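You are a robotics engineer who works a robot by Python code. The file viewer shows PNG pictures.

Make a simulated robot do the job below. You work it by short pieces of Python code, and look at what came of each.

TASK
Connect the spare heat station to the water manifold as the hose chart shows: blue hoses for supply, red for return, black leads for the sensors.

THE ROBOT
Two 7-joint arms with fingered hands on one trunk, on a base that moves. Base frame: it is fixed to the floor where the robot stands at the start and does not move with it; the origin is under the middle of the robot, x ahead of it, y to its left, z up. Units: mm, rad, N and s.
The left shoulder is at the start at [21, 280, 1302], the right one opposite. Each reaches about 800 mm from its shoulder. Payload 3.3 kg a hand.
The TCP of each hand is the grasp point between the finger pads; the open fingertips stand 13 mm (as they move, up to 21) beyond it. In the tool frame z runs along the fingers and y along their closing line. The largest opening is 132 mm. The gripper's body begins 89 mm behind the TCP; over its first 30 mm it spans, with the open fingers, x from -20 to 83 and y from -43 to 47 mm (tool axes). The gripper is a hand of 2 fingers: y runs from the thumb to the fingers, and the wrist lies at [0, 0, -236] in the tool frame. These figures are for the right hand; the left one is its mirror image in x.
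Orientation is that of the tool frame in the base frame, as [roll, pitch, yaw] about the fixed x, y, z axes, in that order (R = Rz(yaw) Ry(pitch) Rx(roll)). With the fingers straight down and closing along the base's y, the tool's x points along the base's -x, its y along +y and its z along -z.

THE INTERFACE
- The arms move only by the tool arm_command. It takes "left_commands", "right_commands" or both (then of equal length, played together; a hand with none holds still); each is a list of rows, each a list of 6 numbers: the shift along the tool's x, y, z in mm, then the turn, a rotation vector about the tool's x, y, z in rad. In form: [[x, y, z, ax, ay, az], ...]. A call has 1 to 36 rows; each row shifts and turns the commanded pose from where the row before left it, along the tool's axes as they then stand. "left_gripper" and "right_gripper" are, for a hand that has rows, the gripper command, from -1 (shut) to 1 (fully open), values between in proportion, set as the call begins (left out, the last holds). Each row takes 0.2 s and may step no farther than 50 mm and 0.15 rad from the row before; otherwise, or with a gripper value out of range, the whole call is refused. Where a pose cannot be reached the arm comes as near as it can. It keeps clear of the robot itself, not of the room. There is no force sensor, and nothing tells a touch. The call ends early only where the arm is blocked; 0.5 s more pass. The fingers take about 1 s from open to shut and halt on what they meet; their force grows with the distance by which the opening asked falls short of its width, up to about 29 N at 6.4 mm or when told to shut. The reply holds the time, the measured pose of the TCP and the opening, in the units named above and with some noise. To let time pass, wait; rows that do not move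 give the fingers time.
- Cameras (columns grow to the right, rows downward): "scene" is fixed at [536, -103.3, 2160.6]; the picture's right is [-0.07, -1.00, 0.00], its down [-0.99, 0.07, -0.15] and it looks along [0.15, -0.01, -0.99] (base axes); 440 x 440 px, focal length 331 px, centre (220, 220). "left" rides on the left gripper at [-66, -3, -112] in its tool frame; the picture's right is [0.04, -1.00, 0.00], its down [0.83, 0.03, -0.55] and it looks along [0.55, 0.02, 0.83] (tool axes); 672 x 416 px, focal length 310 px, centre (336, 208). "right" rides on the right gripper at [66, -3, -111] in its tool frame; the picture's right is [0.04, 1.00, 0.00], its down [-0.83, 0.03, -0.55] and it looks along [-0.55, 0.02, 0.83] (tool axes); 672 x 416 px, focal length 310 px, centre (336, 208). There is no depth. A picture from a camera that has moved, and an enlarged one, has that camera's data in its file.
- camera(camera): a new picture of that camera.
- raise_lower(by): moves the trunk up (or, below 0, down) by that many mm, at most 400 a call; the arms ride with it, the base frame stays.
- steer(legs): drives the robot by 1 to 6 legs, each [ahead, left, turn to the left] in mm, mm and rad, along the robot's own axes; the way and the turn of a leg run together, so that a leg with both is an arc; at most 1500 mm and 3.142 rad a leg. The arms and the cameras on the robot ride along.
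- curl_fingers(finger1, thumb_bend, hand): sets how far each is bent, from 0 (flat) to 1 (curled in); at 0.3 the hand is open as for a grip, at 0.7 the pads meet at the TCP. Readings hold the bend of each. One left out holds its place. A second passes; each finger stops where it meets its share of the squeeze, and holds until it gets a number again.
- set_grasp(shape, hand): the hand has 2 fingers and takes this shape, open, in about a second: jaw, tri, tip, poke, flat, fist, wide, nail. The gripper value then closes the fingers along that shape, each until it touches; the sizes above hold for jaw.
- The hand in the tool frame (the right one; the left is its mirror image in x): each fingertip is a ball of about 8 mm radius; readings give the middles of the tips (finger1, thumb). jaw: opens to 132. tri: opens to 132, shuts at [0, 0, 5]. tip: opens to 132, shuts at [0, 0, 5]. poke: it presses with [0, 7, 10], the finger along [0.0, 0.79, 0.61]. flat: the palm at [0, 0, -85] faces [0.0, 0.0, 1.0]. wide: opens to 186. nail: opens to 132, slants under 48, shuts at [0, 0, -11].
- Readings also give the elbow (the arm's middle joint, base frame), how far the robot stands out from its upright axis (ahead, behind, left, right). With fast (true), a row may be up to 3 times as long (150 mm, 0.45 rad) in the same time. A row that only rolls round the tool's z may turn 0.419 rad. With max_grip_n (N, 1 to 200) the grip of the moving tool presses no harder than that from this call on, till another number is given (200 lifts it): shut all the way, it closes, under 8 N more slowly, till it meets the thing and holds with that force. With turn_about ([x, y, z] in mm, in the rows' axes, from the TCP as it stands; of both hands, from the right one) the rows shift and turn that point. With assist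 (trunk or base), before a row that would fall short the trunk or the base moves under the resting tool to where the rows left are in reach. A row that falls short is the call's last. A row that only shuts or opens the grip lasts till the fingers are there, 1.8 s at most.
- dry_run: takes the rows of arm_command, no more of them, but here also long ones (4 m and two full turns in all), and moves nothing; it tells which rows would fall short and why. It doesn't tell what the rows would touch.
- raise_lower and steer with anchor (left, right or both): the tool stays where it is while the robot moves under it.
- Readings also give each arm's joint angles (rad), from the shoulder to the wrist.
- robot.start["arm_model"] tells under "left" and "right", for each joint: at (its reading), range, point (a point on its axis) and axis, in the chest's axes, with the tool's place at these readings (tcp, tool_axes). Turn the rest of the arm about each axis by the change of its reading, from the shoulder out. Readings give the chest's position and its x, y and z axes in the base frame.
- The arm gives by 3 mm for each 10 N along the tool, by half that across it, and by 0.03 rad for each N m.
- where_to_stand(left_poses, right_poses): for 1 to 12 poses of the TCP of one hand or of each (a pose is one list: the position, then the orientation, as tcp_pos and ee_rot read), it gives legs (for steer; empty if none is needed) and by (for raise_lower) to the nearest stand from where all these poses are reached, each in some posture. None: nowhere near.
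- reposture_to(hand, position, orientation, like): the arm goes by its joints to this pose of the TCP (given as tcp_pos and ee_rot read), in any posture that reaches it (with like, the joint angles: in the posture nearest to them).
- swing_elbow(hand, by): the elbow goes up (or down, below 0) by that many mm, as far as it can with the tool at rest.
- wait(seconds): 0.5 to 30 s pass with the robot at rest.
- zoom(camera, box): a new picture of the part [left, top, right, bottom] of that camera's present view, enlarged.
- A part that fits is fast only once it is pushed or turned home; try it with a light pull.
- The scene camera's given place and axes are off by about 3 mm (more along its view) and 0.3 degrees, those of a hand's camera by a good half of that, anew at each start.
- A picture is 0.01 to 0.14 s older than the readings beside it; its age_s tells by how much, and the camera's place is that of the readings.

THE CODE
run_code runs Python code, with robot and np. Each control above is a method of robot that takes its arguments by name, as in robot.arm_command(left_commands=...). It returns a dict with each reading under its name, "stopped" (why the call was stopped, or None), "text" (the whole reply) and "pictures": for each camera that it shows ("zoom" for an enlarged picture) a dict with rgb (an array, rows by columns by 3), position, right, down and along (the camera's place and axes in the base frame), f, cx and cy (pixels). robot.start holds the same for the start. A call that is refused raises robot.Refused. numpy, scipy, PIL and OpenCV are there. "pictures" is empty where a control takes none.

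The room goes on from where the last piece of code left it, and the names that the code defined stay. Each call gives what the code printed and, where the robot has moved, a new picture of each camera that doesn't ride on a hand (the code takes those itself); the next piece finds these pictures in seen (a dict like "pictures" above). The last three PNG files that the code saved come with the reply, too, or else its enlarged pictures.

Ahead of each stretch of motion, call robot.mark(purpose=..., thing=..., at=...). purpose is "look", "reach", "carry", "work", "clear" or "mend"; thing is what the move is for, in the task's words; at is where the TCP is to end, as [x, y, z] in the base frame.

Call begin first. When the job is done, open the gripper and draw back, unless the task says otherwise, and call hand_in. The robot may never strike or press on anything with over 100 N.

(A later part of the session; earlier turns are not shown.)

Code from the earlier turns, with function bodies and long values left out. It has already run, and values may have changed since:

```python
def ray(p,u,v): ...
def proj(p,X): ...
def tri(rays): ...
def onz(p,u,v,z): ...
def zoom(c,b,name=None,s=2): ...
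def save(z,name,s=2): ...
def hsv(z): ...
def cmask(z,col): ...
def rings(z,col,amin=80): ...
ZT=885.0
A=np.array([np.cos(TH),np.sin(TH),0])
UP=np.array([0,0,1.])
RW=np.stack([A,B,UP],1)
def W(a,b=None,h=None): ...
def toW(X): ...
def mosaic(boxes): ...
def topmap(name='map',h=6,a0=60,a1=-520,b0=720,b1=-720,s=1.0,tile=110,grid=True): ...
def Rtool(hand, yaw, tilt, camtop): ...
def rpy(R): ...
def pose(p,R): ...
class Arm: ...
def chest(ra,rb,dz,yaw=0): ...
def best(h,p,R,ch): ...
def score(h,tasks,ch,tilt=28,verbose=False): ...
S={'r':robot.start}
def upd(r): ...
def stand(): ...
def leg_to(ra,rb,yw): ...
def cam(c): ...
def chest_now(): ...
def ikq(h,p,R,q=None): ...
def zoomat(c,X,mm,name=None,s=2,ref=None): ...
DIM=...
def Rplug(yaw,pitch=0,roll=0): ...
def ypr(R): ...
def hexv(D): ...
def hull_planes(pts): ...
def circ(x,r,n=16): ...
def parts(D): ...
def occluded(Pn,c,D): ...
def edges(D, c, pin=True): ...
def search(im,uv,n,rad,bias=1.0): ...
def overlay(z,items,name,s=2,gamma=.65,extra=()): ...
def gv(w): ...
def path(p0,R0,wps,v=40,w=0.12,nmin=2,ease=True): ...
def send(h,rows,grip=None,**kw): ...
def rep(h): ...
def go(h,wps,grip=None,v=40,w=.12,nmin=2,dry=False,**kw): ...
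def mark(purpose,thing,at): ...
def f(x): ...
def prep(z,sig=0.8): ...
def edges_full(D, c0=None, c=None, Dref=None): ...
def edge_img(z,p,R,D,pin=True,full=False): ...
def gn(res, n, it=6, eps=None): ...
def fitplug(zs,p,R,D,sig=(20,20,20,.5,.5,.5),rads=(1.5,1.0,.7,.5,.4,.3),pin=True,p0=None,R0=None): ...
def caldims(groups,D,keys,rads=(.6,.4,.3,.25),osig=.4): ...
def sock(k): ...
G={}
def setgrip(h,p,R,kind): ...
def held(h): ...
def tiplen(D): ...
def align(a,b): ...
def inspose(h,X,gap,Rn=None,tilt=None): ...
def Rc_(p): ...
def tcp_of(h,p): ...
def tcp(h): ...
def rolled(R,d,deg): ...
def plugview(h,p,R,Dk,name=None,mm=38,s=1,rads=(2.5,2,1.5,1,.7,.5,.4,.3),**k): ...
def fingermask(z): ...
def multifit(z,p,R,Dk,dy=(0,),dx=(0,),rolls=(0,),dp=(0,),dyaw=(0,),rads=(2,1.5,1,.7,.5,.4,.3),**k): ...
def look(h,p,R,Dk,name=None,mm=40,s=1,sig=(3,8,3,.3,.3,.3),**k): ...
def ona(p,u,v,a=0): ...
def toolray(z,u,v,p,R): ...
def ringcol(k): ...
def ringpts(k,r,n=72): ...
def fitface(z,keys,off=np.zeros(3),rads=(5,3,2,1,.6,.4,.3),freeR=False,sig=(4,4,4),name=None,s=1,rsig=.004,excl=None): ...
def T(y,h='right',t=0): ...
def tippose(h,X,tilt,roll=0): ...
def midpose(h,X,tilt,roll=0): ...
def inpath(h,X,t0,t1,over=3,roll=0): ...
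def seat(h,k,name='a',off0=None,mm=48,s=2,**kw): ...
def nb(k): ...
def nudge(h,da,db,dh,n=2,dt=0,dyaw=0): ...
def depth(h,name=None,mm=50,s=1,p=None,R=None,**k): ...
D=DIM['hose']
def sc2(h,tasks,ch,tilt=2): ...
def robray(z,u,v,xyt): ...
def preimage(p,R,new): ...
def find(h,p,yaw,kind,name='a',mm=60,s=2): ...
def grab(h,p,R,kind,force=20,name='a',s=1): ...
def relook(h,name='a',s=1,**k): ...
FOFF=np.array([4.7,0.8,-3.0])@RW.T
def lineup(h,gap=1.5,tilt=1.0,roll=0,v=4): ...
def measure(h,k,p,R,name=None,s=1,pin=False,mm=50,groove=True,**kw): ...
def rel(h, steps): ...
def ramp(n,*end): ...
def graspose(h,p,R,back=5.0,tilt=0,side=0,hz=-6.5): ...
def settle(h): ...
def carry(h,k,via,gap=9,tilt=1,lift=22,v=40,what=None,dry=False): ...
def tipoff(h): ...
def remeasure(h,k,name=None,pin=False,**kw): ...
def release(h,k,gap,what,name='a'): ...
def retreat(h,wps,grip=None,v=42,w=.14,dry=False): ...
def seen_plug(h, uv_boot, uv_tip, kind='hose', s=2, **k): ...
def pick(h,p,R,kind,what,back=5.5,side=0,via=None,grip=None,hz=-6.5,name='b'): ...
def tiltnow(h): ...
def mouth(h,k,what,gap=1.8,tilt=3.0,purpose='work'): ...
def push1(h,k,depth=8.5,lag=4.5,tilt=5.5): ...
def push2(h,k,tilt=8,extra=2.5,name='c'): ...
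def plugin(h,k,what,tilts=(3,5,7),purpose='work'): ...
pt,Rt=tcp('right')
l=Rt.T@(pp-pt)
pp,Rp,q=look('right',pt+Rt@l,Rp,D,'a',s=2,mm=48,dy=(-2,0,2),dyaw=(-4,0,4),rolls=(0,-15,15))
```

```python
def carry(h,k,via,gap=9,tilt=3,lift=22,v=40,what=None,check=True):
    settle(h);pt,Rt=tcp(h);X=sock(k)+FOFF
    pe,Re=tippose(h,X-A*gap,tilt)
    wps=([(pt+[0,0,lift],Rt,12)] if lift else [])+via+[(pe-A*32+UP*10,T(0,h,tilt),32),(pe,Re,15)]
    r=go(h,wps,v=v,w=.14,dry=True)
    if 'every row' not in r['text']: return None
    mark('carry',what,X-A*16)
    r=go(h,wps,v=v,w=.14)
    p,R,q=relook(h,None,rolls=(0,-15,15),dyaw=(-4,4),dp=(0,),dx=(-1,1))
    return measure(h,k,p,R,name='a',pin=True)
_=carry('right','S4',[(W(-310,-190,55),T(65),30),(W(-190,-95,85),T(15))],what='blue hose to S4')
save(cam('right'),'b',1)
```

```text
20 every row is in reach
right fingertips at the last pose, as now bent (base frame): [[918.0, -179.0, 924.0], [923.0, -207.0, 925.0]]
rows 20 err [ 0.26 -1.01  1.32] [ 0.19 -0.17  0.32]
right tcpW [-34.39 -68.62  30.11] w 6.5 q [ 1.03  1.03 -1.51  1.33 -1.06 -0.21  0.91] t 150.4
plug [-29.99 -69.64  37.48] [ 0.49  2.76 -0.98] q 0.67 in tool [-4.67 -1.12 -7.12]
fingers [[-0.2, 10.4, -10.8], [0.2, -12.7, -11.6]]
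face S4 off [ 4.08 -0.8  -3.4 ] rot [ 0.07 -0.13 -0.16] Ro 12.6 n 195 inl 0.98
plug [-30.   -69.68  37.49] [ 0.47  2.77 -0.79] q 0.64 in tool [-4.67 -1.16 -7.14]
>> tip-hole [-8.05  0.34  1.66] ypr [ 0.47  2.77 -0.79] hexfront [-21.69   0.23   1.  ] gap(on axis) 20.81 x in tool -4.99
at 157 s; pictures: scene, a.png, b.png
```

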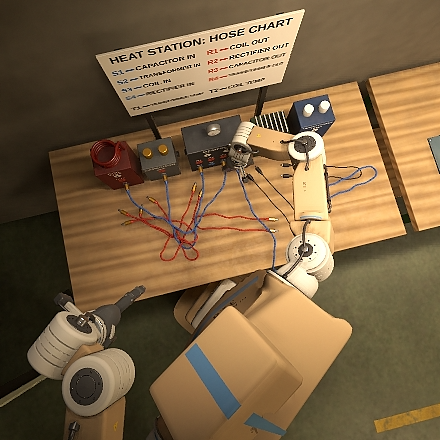

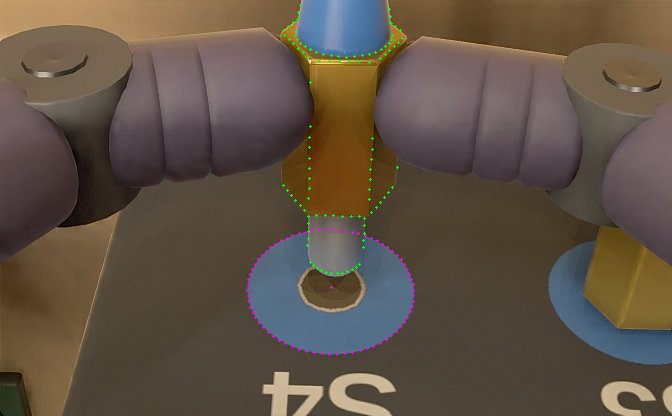

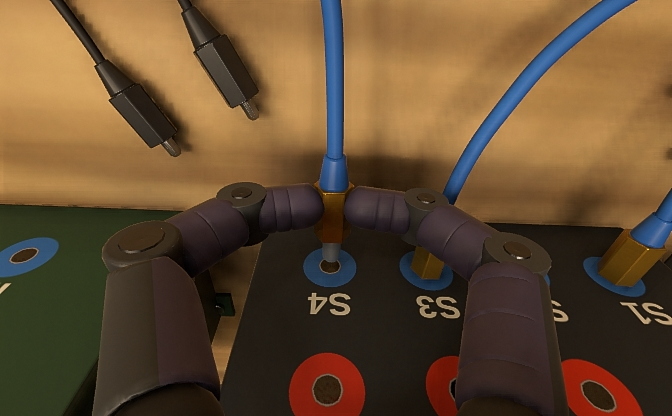

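```python
ok=plugin('right','S4','blue hose into S4',tilts=(3.5,5.5,7.5));print(ok)
```

```text
face S4 off [ 4.65  0.87 -3.11] rot [ 0.08 -0.1  -0.11] Ro 12.6 n 177 inl 0.99
plug [-23.03 -67.9   36.39] [ 0.08  2.77 -0.36] q 0.66 in tool [-4.65 -1.15 -7.21]
>> tip-hole [-1.61  0.27  0.22] ypr [ 0.08  2.77 -0.36] hexfront [-15.25   0.25  -0.44] gap(on axis) 15.64 x in tool -5.01
tilt 3.0
face S4 off [ 3.4  -0.87 -4.5 ] rot [ 0.05 -0.01 -0.13] Ro 12.6 n 155 inl 1.0
plug [-15.15 -69.81  34.63] [0.11 2.78 0.65] q 0.71 in tool [-4.13 -1.07 -6.63]
>> tip-hole [7.25 0.11 0.21] ypr [0.11 2.78 0.65] hexfront [-6.39  0.08 -0.45] gap(on axis) 6.81 x in tool -4.25
lag 5.7 tilt 5.1
face S4 off [ 4.08  1.18 -3.06] rot [ 0.07 -0.06 -0.11] Ro 12.6 n 115 inl 1.0
plug [ -8.72 -67.76  36.98] [0.03 1.31 1.81] q 0.7 in tool [-3.32 -1.12 -6.52]
>> tip-hole [13.07  0.08  0.43] ypr [0.03 1.31 1.81] hexfront [-0.58  0.07  0.12] gap(on axis) 0.46 x in tool -3.47
lag 9.2 tilt 7.2
right tcpW [-11.19 -66.6   30.11] w 4.8 q [ 1.03  1.02 -1.51  1.28 -1.   -0.24  0.87] t 166.4
True
at 167 s; pictures: scene, a.png, b.png, c.png
```

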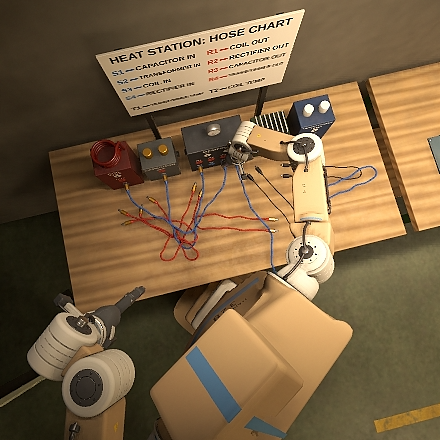

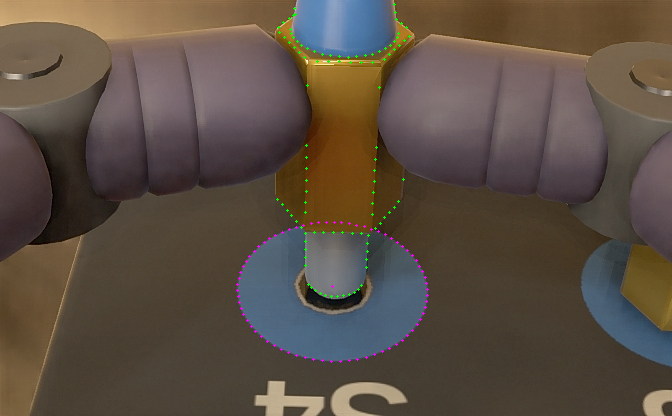

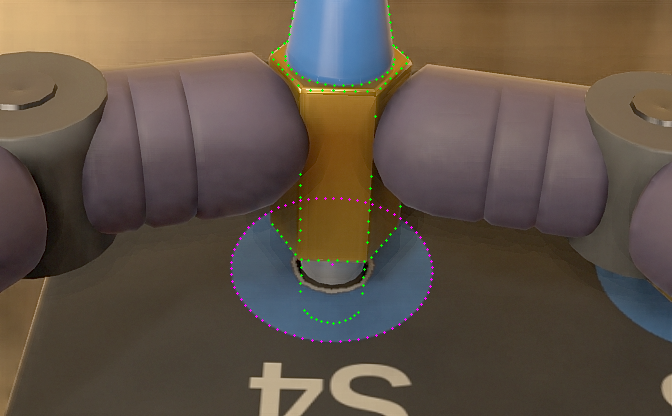

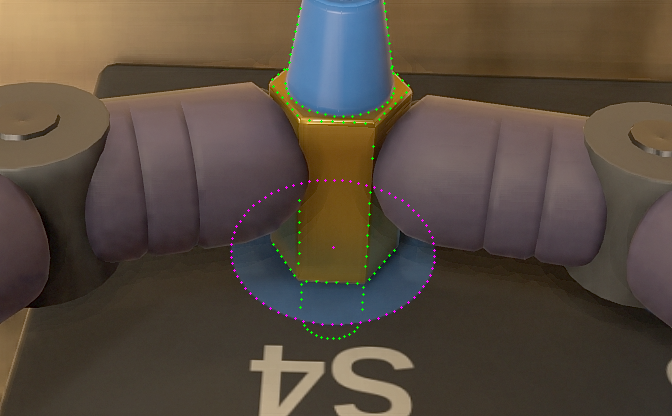

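```python
S['lag']=8
release('right','S4',16,'blue hose in S4',name=None)
_=topmap('a',a0=60,a1=-560,b0=120,b1=-660,s=1.6)
_=zoom('scene',[235,235,309,309],'b')
overlay(cam('left'),[],'c',gamma=.7);
```

```text
face S4 off [ 2.84 -0.67 -3.38] rot [ 0.03 -0.11 -0.07] Ro 12.6 n 130 inl 0.95
plug [ -9.93 -69.61  36.65] [0.06 1.19 1.84] q 0.67 in tool [-2.47 -0.24 -5.18]
>> tip-hole [12.92  0.09  0.56] ypr [0.06 1.19 1.84] hexfront [-0.73  0.07  0.28] gap(on axis) 0.45 x in tool -2.47
right tcpW [-11.66 -69.34  31.18] w 14.4 q [ 1.02  1.04 -1.51  1.32 -1.   -0.27  0.89] t 168.5
at 169 s; pictures: scene, a.png, b.png, c.png
```

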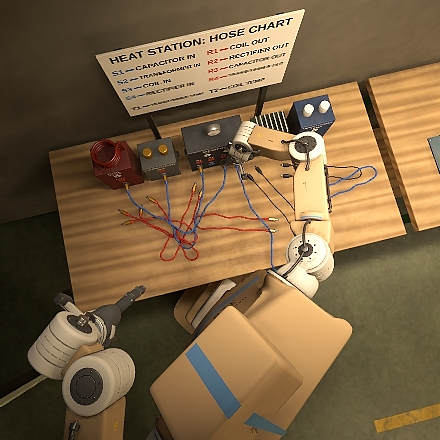

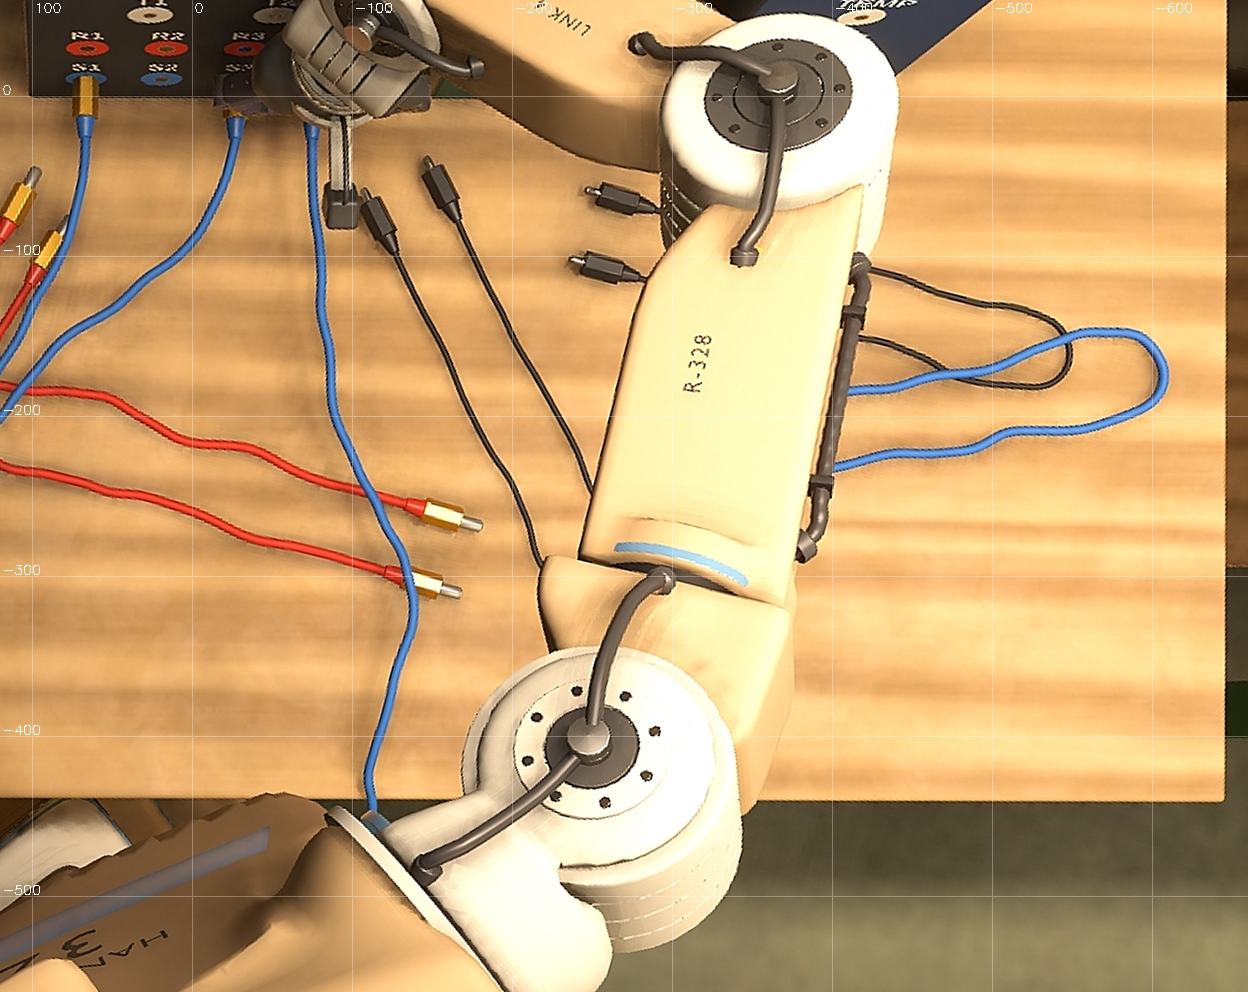

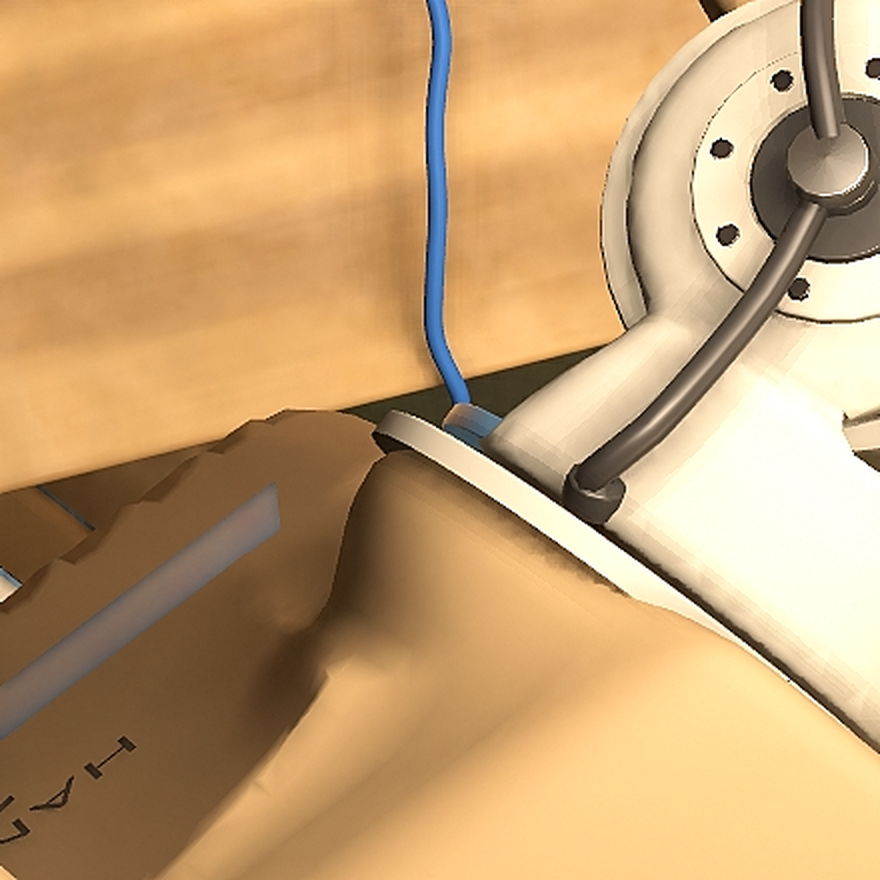

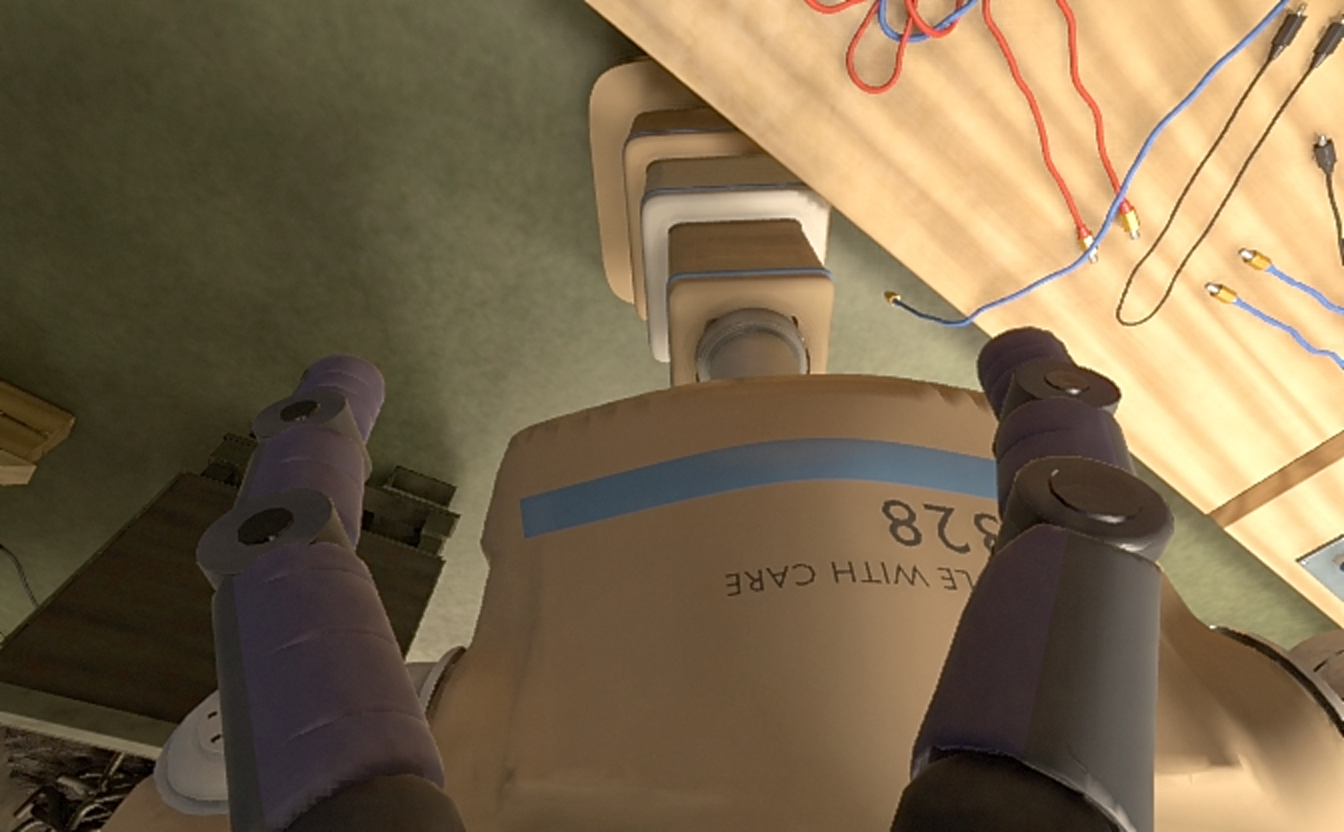

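```python
wps=[(W(-150,-90,70),T(0)),(W(-300,-108,55),T(-4)),(W(-392,-115,36),T(-8),28)]
r=retreat('right',wps,dry=True)
if 'every row' in r['text']:
    mark('mend','third blue hose, hanging over the edge',W(-400,-115,-7))
    retreat('right',wps,grip=None);save(cam('right'),'a')
    z=zoomat('left',W(-430,-113,-60),300,'b')
```

```text
14 every row is in reach
right fingertips at the last pose, as now bent (base frame): [[576.0, -284.0, 929.0], [577.0, -316.0, 929.0]]
rows 14 err [ 1.01  1.66 -1.14] [ 0.14 -0.32  0.11]
right tcpW [-390.99 -113.34   34.86] w 16.6 q [ 0.57  0.99 -1.83  2.43 -1.06 -1.18  1.99] t 171.7
at 172 s; pictures: scene, a.png, b.png
```

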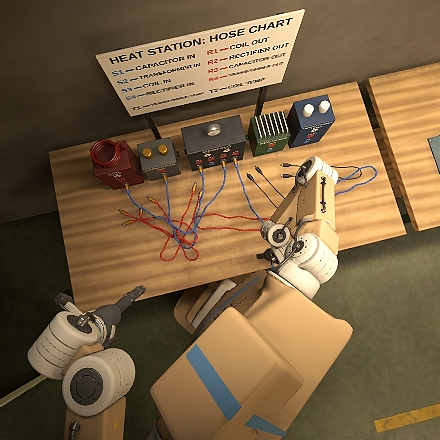

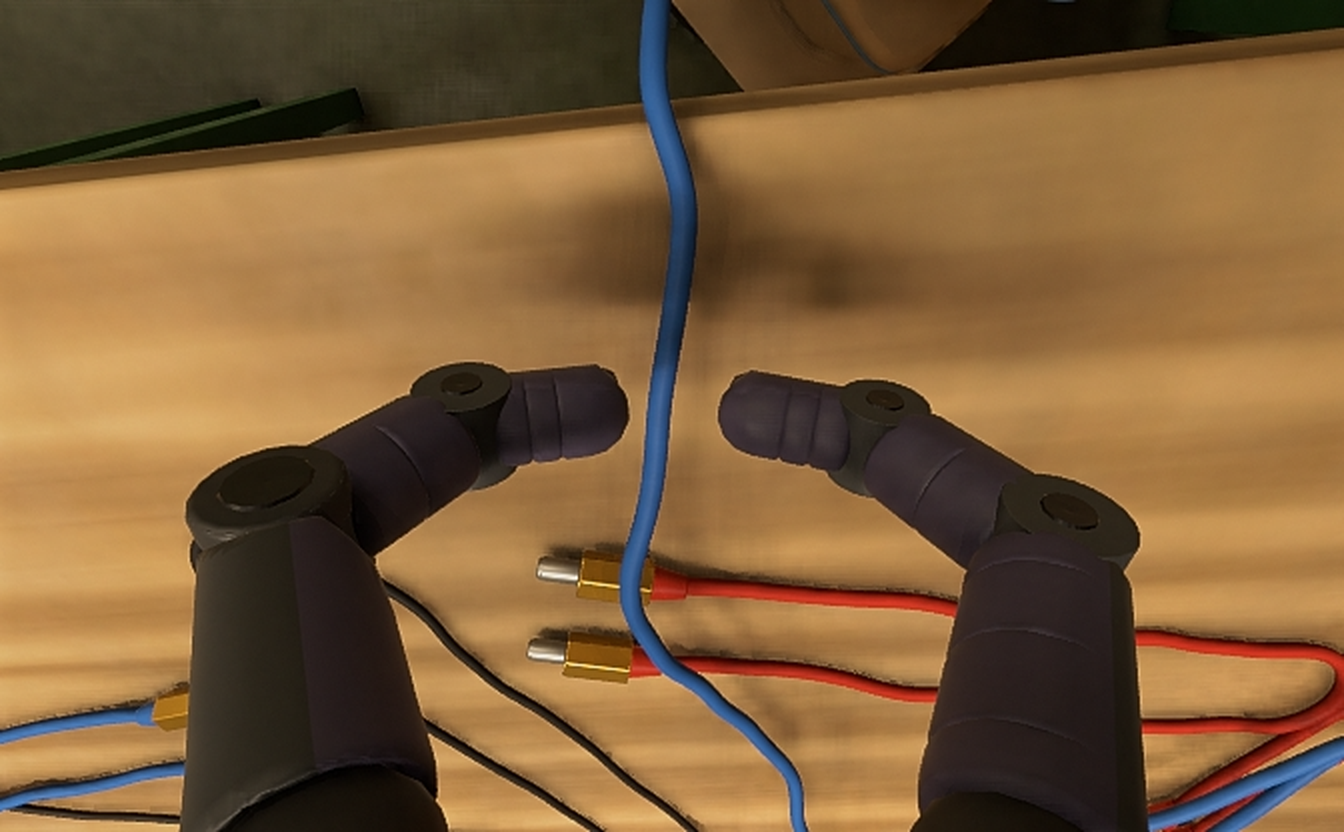

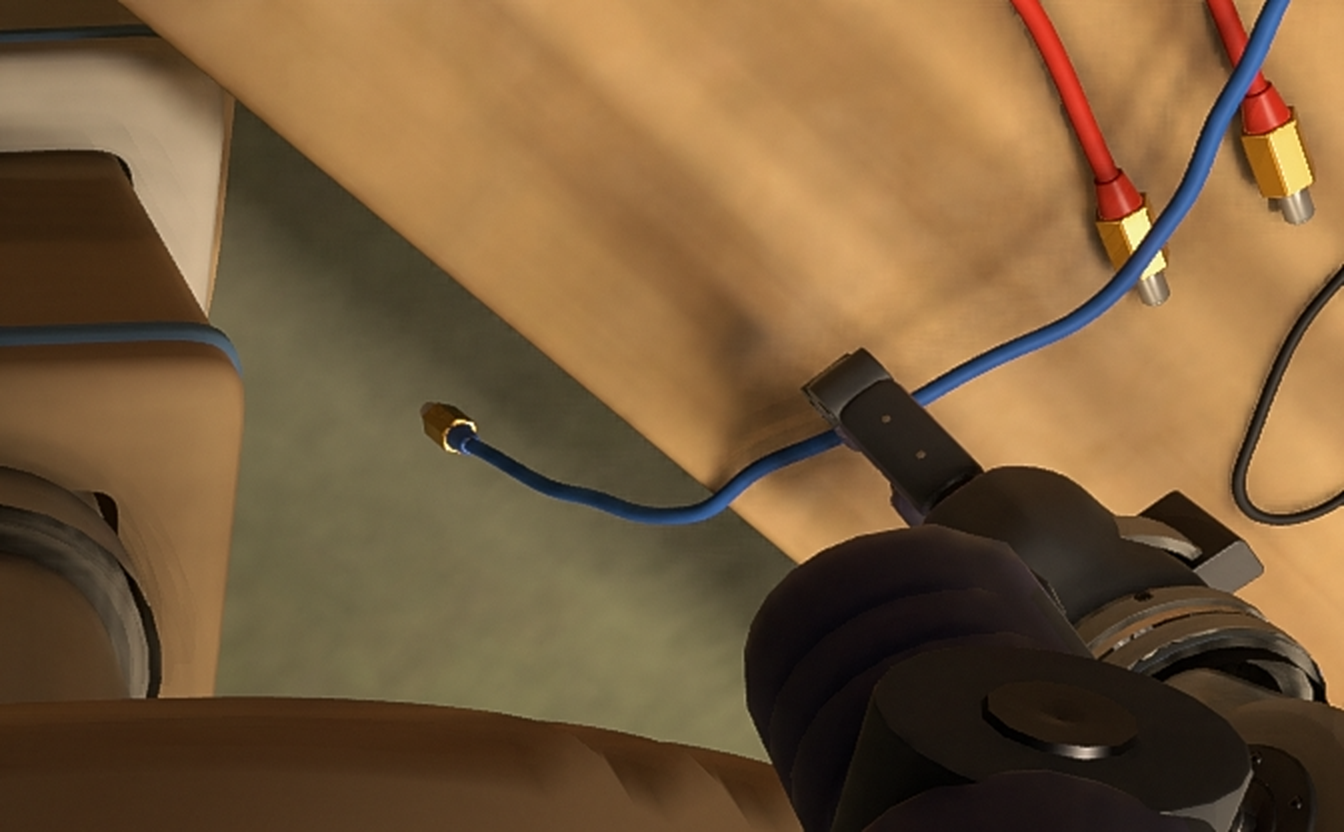

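```python
zr=cam('right');zl=zoomat('left',W(-430,-113,-60),300)
curve=np.array([(462,440),(520,476),(600,503),(670,517),(715,505),(760,468),(835,438),(920,397),(990,358),(1065,327),(1120,283),(1165,225)])/2
cs=np.concatenate([np.linspace(curve[i],curve[i+1],30) for i in range(len(curve)-1)])
pts=[]
for uv in[(657,100),(683,200),(680,260),(668,340),(657,420),(645,520)]:
    Xs=np.array([onz(zr,uv[0]/2,uv[1]/2,ZT+hh) for hh in np.arange(-10,50,.5)]);u=proj(zl,Xs)
    d=np.linalg.norm(u[:,None]-cs[None],axis=2).min(1);i=d.argmin();pts.append(Xs[i]);print(uv,toW(Xs[i]),d[i].round(1))
```

```text
(657, 100) [-439.61 -111.83   -1.5 ] 0.2
(683, 200) [-420.52 -108.08    7.  ] 0.4
(680, 260) [-409.25 -109.85   13.  ] 0.4
(668, 340) [-392.42 -114.22   18.  ] 0.5
(657, 420) [-373.57 -118.8    22.5 ] 0.2
(645, 520) [-346.46 -124.86   28.  ] 0.5
at 172 s; pictures: 868_zoom.png
```

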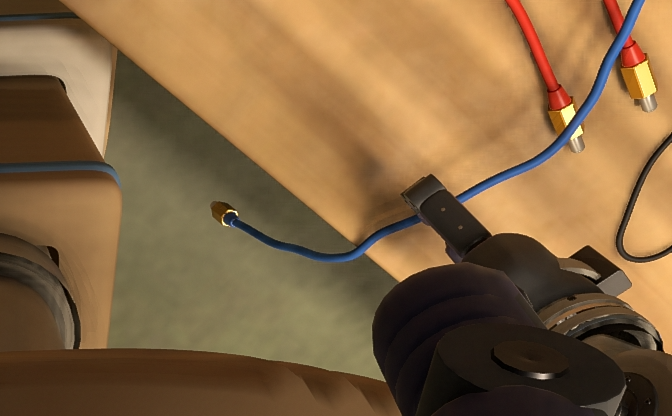

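```python
import inspect
print(rep('right') if False else '')
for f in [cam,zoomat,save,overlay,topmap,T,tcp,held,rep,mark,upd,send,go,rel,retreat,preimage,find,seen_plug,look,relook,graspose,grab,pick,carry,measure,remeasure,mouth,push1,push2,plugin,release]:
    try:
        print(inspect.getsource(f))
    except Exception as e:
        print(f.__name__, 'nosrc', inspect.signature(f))
print(DIM, D, G, S)
```

```text
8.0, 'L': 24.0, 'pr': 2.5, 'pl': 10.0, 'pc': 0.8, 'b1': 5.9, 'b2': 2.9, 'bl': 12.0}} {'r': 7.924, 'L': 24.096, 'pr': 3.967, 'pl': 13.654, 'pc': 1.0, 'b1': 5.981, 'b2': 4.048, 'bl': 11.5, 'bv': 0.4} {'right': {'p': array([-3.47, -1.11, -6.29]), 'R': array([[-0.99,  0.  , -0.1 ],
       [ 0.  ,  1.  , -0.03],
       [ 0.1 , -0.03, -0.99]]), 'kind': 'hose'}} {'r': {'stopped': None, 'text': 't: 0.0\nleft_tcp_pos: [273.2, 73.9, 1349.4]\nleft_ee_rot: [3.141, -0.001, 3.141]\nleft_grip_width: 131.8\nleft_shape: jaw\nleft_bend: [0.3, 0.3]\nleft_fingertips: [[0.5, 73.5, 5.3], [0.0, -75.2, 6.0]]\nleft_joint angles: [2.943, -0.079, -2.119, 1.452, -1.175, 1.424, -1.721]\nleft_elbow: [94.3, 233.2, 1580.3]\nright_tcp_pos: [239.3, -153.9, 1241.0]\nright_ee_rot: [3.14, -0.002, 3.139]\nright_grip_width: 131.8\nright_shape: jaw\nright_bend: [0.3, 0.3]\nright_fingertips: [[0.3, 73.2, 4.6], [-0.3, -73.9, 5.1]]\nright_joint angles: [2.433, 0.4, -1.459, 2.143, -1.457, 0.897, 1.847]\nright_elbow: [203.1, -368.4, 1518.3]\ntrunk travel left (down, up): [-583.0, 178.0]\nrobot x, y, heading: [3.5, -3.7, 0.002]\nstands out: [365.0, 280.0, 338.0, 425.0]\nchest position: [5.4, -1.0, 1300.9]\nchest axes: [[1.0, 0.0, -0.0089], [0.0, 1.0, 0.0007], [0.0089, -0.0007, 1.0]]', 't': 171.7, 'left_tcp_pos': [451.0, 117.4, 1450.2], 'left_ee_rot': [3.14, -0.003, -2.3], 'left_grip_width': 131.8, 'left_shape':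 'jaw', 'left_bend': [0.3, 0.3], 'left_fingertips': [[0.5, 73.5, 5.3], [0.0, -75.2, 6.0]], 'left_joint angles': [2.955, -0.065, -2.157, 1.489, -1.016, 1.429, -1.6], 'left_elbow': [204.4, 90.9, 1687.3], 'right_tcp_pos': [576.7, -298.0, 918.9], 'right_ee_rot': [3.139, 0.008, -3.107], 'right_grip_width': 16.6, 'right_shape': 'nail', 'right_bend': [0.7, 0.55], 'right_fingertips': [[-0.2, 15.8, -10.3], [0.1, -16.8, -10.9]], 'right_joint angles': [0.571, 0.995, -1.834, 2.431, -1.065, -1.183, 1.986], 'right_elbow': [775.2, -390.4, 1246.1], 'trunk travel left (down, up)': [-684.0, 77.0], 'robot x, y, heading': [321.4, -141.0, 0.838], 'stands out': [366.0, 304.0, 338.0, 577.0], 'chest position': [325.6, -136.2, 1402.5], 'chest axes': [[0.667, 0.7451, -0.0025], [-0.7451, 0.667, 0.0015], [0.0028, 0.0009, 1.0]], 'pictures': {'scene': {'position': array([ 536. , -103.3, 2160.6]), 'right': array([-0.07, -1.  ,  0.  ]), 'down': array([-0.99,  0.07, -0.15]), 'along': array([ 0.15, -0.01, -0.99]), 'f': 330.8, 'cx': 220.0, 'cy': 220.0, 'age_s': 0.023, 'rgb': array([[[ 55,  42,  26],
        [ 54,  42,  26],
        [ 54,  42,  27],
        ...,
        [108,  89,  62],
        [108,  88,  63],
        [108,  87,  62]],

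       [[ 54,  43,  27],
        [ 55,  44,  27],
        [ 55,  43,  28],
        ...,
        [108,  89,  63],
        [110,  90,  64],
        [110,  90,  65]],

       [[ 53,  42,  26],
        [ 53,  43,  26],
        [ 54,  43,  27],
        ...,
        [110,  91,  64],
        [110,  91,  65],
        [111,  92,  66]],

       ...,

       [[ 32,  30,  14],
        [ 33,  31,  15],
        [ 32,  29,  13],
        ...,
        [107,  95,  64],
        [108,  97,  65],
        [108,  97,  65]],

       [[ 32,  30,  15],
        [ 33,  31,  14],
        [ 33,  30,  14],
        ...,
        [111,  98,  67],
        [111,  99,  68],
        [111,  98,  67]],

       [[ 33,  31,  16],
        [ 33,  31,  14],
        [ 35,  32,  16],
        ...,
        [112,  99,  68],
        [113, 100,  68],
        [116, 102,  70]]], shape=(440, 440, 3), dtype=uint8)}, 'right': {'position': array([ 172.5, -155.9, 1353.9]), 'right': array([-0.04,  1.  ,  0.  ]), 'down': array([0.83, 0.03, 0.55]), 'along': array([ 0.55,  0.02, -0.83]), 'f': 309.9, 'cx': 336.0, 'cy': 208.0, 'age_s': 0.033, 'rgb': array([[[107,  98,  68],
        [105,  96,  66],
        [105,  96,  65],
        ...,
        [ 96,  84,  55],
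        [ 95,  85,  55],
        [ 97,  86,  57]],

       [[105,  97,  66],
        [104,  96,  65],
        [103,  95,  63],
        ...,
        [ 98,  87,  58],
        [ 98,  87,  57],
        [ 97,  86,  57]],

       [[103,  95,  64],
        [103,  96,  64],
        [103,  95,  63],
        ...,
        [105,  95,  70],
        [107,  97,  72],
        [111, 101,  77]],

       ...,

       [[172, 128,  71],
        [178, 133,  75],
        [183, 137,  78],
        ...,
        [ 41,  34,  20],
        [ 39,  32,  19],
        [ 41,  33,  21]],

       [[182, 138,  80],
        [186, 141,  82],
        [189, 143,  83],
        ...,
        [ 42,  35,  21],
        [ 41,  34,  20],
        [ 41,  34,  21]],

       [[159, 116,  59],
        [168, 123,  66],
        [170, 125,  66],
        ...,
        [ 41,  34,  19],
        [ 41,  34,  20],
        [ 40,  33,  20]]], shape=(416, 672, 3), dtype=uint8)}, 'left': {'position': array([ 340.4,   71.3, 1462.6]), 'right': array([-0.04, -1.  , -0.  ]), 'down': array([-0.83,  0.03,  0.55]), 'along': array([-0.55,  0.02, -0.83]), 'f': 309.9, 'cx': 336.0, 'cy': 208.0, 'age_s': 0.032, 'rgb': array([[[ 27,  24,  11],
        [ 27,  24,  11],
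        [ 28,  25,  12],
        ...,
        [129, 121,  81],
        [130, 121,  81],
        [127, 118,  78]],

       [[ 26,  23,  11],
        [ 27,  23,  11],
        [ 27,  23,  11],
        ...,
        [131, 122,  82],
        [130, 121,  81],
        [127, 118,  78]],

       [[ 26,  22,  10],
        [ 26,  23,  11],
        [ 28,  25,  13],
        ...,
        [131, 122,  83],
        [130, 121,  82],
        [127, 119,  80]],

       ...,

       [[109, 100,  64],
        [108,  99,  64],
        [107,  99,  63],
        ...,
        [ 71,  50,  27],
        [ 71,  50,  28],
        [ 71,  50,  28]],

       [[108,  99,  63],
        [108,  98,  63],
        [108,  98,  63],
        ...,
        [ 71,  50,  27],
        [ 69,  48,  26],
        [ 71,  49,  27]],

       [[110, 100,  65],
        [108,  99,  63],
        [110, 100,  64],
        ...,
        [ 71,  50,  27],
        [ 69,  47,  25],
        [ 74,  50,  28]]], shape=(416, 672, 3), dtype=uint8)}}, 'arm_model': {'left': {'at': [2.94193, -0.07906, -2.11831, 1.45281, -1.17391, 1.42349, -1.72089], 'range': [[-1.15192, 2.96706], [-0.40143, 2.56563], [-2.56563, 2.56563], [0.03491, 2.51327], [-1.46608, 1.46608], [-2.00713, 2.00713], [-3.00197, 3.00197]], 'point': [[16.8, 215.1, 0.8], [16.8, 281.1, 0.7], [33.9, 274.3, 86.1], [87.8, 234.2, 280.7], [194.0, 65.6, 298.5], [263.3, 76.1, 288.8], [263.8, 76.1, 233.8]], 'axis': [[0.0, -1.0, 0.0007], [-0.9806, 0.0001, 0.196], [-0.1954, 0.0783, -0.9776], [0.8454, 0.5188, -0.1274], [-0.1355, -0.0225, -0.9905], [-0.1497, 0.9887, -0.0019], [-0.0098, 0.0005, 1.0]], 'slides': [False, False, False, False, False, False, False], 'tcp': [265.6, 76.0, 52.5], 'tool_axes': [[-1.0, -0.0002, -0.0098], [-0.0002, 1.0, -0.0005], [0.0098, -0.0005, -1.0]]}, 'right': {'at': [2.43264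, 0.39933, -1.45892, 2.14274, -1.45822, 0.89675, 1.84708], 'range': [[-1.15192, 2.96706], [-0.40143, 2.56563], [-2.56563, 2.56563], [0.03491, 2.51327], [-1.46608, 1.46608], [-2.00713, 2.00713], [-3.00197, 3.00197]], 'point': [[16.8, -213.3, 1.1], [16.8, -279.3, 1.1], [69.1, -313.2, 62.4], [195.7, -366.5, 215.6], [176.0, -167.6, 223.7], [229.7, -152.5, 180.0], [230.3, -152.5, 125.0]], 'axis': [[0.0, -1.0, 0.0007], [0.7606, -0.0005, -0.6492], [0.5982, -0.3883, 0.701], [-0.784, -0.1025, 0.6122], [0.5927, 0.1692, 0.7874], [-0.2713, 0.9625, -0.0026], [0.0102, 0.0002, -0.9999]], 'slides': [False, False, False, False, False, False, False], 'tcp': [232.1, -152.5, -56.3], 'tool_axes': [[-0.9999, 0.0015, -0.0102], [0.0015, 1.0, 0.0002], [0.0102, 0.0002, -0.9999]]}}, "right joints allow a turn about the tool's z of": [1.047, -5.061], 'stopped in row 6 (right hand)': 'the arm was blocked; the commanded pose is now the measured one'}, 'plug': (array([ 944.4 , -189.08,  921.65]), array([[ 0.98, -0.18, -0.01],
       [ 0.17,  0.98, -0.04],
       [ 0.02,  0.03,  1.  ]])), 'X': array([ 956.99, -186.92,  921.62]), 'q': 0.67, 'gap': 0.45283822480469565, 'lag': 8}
at 172 s; pictures: none, as the robot has not moved
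```

```python
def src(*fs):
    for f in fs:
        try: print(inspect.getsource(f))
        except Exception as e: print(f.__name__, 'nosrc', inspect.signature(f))
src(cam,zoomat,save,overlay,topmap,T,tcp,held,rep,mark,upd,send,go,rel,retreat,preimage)
```

```text
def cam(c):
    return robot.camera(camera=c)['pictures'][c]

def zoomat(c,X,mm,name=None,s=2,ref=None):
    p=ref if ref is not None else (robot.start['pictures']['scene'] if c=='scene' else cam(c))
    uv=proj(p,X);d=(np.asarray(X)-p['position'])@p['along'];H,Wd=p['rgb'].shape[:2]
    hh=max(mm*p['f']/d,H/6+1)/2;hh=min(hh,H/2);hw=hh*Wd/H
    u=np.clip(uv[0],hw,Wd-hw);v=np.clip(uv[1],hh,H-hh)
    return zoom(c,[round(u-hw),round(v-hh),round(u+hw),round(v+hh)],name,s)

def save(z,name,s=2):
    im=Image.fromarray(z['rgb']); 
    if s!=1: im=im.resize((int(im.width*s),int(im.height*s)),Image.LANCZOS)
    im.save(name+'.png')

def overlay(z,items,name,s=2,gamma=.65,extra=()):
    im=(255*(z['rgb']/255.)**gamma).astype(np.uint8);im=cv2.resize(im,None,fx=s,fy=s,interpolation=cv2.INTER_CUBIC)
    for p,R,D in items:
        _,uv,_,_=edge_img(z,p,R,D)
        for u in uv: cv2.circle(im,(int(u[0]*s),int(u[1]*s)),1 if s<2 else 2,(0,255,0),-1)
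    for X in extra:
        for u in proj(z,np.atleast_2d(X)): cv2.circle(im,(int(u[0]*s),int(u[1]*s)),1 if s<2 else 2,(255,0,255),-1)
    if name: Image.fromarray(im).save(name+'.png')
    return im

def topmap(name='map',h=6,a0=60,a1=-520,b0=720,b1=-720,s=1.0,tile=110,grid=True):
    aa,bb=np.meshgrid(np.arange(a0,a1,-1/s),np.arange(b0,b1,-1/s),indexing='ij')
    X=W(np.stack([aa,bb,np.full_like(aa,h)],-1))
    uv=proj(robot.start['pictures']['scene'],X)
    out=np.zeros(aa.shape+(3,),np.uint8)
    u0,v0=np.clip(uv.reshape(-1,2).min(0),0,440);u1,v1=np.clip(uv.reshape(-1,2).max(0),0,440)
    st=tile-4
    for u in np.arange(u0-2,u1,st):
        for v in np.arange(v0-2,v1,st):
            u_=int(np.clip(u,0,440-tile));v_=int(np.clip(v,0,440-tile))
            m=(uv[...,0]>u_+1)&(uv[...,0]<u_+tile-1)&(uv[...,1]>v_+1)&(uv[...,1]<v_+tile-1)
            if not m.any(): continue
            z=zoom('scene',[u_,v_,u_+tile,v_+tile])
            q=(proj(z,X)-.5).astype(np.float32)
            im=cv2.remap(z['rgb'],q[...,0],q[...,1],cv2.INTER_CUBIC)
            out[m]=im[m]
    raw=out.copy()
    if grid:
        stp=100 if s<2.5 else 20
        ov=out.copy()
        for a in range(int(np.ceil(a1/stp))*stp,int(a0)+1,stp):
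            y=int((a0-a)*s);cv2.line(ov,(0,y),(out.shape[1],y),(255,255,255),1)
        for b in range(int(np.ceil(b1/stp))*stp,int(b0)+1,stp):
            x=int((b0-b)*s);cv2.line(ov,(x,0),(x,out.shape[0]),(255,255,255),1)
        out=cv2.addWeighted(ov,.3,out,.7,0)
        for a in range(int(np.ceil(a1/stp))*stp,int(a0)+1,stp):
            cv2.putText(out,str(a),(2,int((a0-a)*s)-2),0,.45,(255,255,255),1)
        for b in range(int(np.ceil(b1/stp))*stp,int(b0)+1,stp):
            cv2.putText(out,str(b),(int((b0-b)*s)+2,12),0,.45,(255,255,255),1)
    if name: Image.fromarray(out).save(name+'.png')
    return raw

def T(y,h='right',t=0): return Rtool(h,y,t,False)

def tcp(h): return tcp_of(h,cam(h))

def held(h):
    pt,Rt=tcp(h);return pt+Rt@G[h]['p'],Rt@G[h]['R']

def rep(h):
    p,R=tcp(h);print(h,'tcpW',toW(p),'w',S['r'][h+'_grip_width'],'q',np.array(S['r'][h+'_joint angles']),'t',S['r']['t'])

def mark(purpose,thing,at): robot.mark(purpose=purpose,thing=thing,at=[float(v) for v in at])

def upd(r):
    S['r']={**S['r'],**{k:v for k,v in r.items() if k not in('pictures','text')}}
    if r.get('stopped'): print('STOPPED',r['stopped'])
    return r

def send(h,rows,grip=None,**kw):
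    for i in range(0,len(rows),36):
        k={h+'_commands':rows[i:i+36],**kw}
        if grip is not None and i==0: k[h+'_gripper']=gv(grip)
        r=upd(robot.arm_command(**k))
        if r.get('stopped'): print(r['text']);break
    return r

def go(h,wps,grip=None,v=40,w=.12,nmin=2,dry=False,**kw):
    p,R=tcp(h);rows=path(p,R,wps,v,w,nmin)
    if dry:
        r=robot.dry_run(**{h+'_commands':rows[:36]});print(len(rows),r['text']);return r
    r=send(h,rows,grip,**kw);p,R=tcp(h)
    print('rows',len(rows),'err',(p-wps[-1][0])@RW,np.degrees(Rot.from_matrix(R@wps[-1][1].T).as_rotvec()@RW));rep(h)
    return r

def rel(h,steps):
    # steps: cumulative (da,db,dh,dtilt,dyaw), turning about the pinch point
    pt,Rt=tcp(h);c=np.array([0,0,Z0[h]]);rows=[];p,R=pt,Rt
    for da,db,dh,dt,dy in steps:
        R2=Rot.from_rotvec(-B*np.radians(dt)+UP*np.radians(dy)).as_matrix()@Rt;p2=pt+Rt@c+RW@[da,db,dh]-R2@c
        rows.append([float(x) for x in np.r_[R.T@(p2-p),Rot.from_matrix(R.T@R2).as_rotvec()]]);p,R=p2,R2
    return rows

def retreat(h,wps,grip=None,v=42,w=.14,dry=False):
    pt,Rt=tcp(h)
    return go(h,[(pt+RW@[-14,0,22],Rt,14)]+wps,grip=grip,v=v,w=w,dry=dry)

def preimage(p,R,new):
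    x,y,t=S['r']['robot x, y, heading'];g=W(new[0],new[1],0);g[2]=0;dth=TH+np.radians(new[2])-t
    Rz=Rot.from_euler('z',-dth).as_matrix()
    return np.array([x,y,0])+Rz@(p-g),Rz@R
at 172 s; pictures: none, as the robot has not moved
```

```python
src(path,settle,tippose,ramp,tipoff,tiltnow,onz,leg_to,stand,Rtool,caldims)
z=cam('right');save(z,'a',s=2)
z=cam('left');save(z,'b',s=2)
topmap('map');rep('right')
```

```text
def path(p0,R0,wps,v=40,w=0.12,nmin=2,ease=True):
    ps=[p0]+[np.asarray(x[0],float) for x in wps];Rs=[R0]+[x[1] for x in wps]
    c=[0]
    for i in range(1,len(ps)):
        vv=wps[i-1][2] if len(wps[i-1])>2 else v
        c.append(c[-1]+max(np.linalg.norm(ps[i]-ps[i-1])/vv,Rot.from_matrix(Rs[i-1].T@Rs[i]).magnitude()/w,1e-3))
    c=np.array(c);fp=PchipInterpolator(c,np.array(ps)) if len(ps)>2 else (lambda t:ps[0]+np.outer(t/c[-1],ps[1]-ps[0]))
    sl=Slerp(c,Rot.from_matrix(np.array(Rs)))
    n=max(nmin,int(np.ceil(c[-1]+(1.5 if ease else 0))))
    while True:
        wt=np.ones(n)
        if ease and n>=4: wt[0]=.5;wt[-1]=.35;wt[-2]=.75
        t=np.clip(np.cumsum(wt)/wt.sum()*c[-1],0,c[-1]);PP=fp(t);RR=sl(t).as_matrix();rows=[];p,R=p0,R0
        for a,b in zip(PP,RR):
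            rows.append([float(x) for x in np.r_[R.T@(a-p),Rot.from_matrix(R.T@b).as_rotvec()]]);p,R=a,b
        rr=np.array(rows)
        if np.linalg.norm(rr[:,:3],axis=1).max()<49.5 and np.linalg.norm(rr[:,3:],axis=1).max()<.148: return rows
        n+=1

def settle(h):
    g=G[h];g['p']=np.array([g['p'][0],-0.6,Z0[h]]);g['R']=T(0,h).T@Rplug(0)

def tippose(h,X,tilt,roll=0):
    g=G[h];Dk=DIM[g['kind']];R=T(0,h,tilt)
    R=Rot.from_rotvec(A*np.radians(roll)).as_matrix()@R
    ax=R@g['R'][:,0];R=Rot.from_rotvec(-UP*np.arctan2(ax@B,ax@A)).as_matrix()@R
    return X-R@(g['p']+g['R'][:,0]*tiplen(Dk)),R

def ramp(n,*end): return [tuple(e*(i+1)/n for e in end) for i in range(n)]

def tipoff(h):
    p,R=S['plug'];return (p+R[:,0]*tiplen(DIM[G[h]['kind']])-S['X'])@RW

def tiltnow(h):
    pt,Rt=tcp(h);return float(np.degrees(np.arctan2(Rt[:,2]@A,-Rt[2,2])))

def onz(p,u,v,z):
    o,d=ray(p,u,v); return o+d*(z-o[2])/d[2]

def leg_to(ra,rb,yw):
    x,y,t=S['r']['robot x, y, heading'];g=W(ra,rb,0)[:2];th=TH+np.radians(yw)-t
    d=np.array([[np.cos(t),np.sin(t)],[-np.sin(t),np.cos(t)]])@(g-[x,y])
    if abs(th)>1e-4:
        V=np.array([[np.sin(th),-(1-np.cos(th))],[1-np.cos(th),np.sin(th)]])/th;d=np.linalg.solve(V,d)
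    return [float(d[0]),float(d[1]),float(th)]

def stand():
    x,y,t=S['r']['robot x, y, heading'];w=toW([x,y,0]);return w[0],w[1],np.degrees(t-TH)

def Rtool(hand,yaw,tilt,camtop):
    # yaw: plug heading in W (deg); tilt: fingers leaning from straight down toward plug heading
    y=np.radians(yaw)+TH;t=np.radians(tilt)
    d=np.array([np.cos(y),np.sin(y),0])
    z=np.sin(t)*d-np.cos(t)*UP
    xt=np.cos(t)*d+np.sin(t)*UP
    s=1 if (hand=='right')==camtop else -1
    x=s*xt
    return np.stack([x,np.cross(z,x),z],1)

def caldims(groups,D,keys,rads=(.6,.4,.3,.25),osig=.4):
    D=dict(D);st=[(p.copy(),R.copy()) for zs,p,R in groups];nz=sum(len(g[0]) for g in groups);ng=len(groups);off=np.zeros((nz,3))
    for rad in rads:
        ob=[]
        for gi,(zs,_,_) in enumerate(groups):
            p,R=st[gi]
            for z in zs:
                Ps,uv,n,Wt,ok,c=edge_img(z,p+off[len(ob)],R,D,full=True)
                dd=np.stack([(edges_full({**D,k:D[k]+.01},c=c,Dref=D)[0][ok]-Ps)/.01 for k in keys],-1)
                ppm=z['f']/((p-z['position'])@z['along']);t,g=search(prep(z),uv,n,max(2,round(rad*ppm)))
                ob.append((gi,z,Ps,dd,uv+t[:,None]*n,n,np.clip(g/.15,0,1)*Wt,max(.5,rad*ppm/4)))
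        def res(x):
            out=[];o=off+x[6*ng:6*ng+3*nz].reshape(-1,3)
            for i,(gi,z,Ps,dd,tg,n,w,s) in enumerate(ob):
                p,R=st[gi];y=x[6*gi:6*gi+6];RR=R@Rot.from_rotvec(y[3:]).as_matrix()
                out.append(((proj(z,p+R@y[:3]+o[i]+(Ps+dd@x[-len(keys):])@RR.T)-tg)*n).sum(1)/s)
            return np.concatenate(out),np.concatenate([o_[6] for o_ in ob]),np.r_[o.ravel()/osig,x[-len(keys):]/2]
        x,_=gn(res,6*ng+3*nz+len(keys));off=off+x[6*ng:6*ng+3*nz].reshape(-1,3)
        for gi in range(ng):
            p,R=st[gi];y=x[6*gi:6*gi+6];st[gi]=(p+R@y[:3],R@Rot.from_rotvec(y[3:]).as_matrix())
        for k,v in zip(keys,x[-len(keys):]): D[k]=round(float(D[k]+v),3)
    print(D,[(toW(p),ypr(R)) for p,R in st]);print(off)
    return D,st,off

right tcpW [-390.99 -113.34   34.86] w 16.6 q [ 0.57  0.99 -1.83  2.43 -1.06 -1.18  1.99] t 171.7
at 172 s; pictures: a.png, b.png, map.png
```

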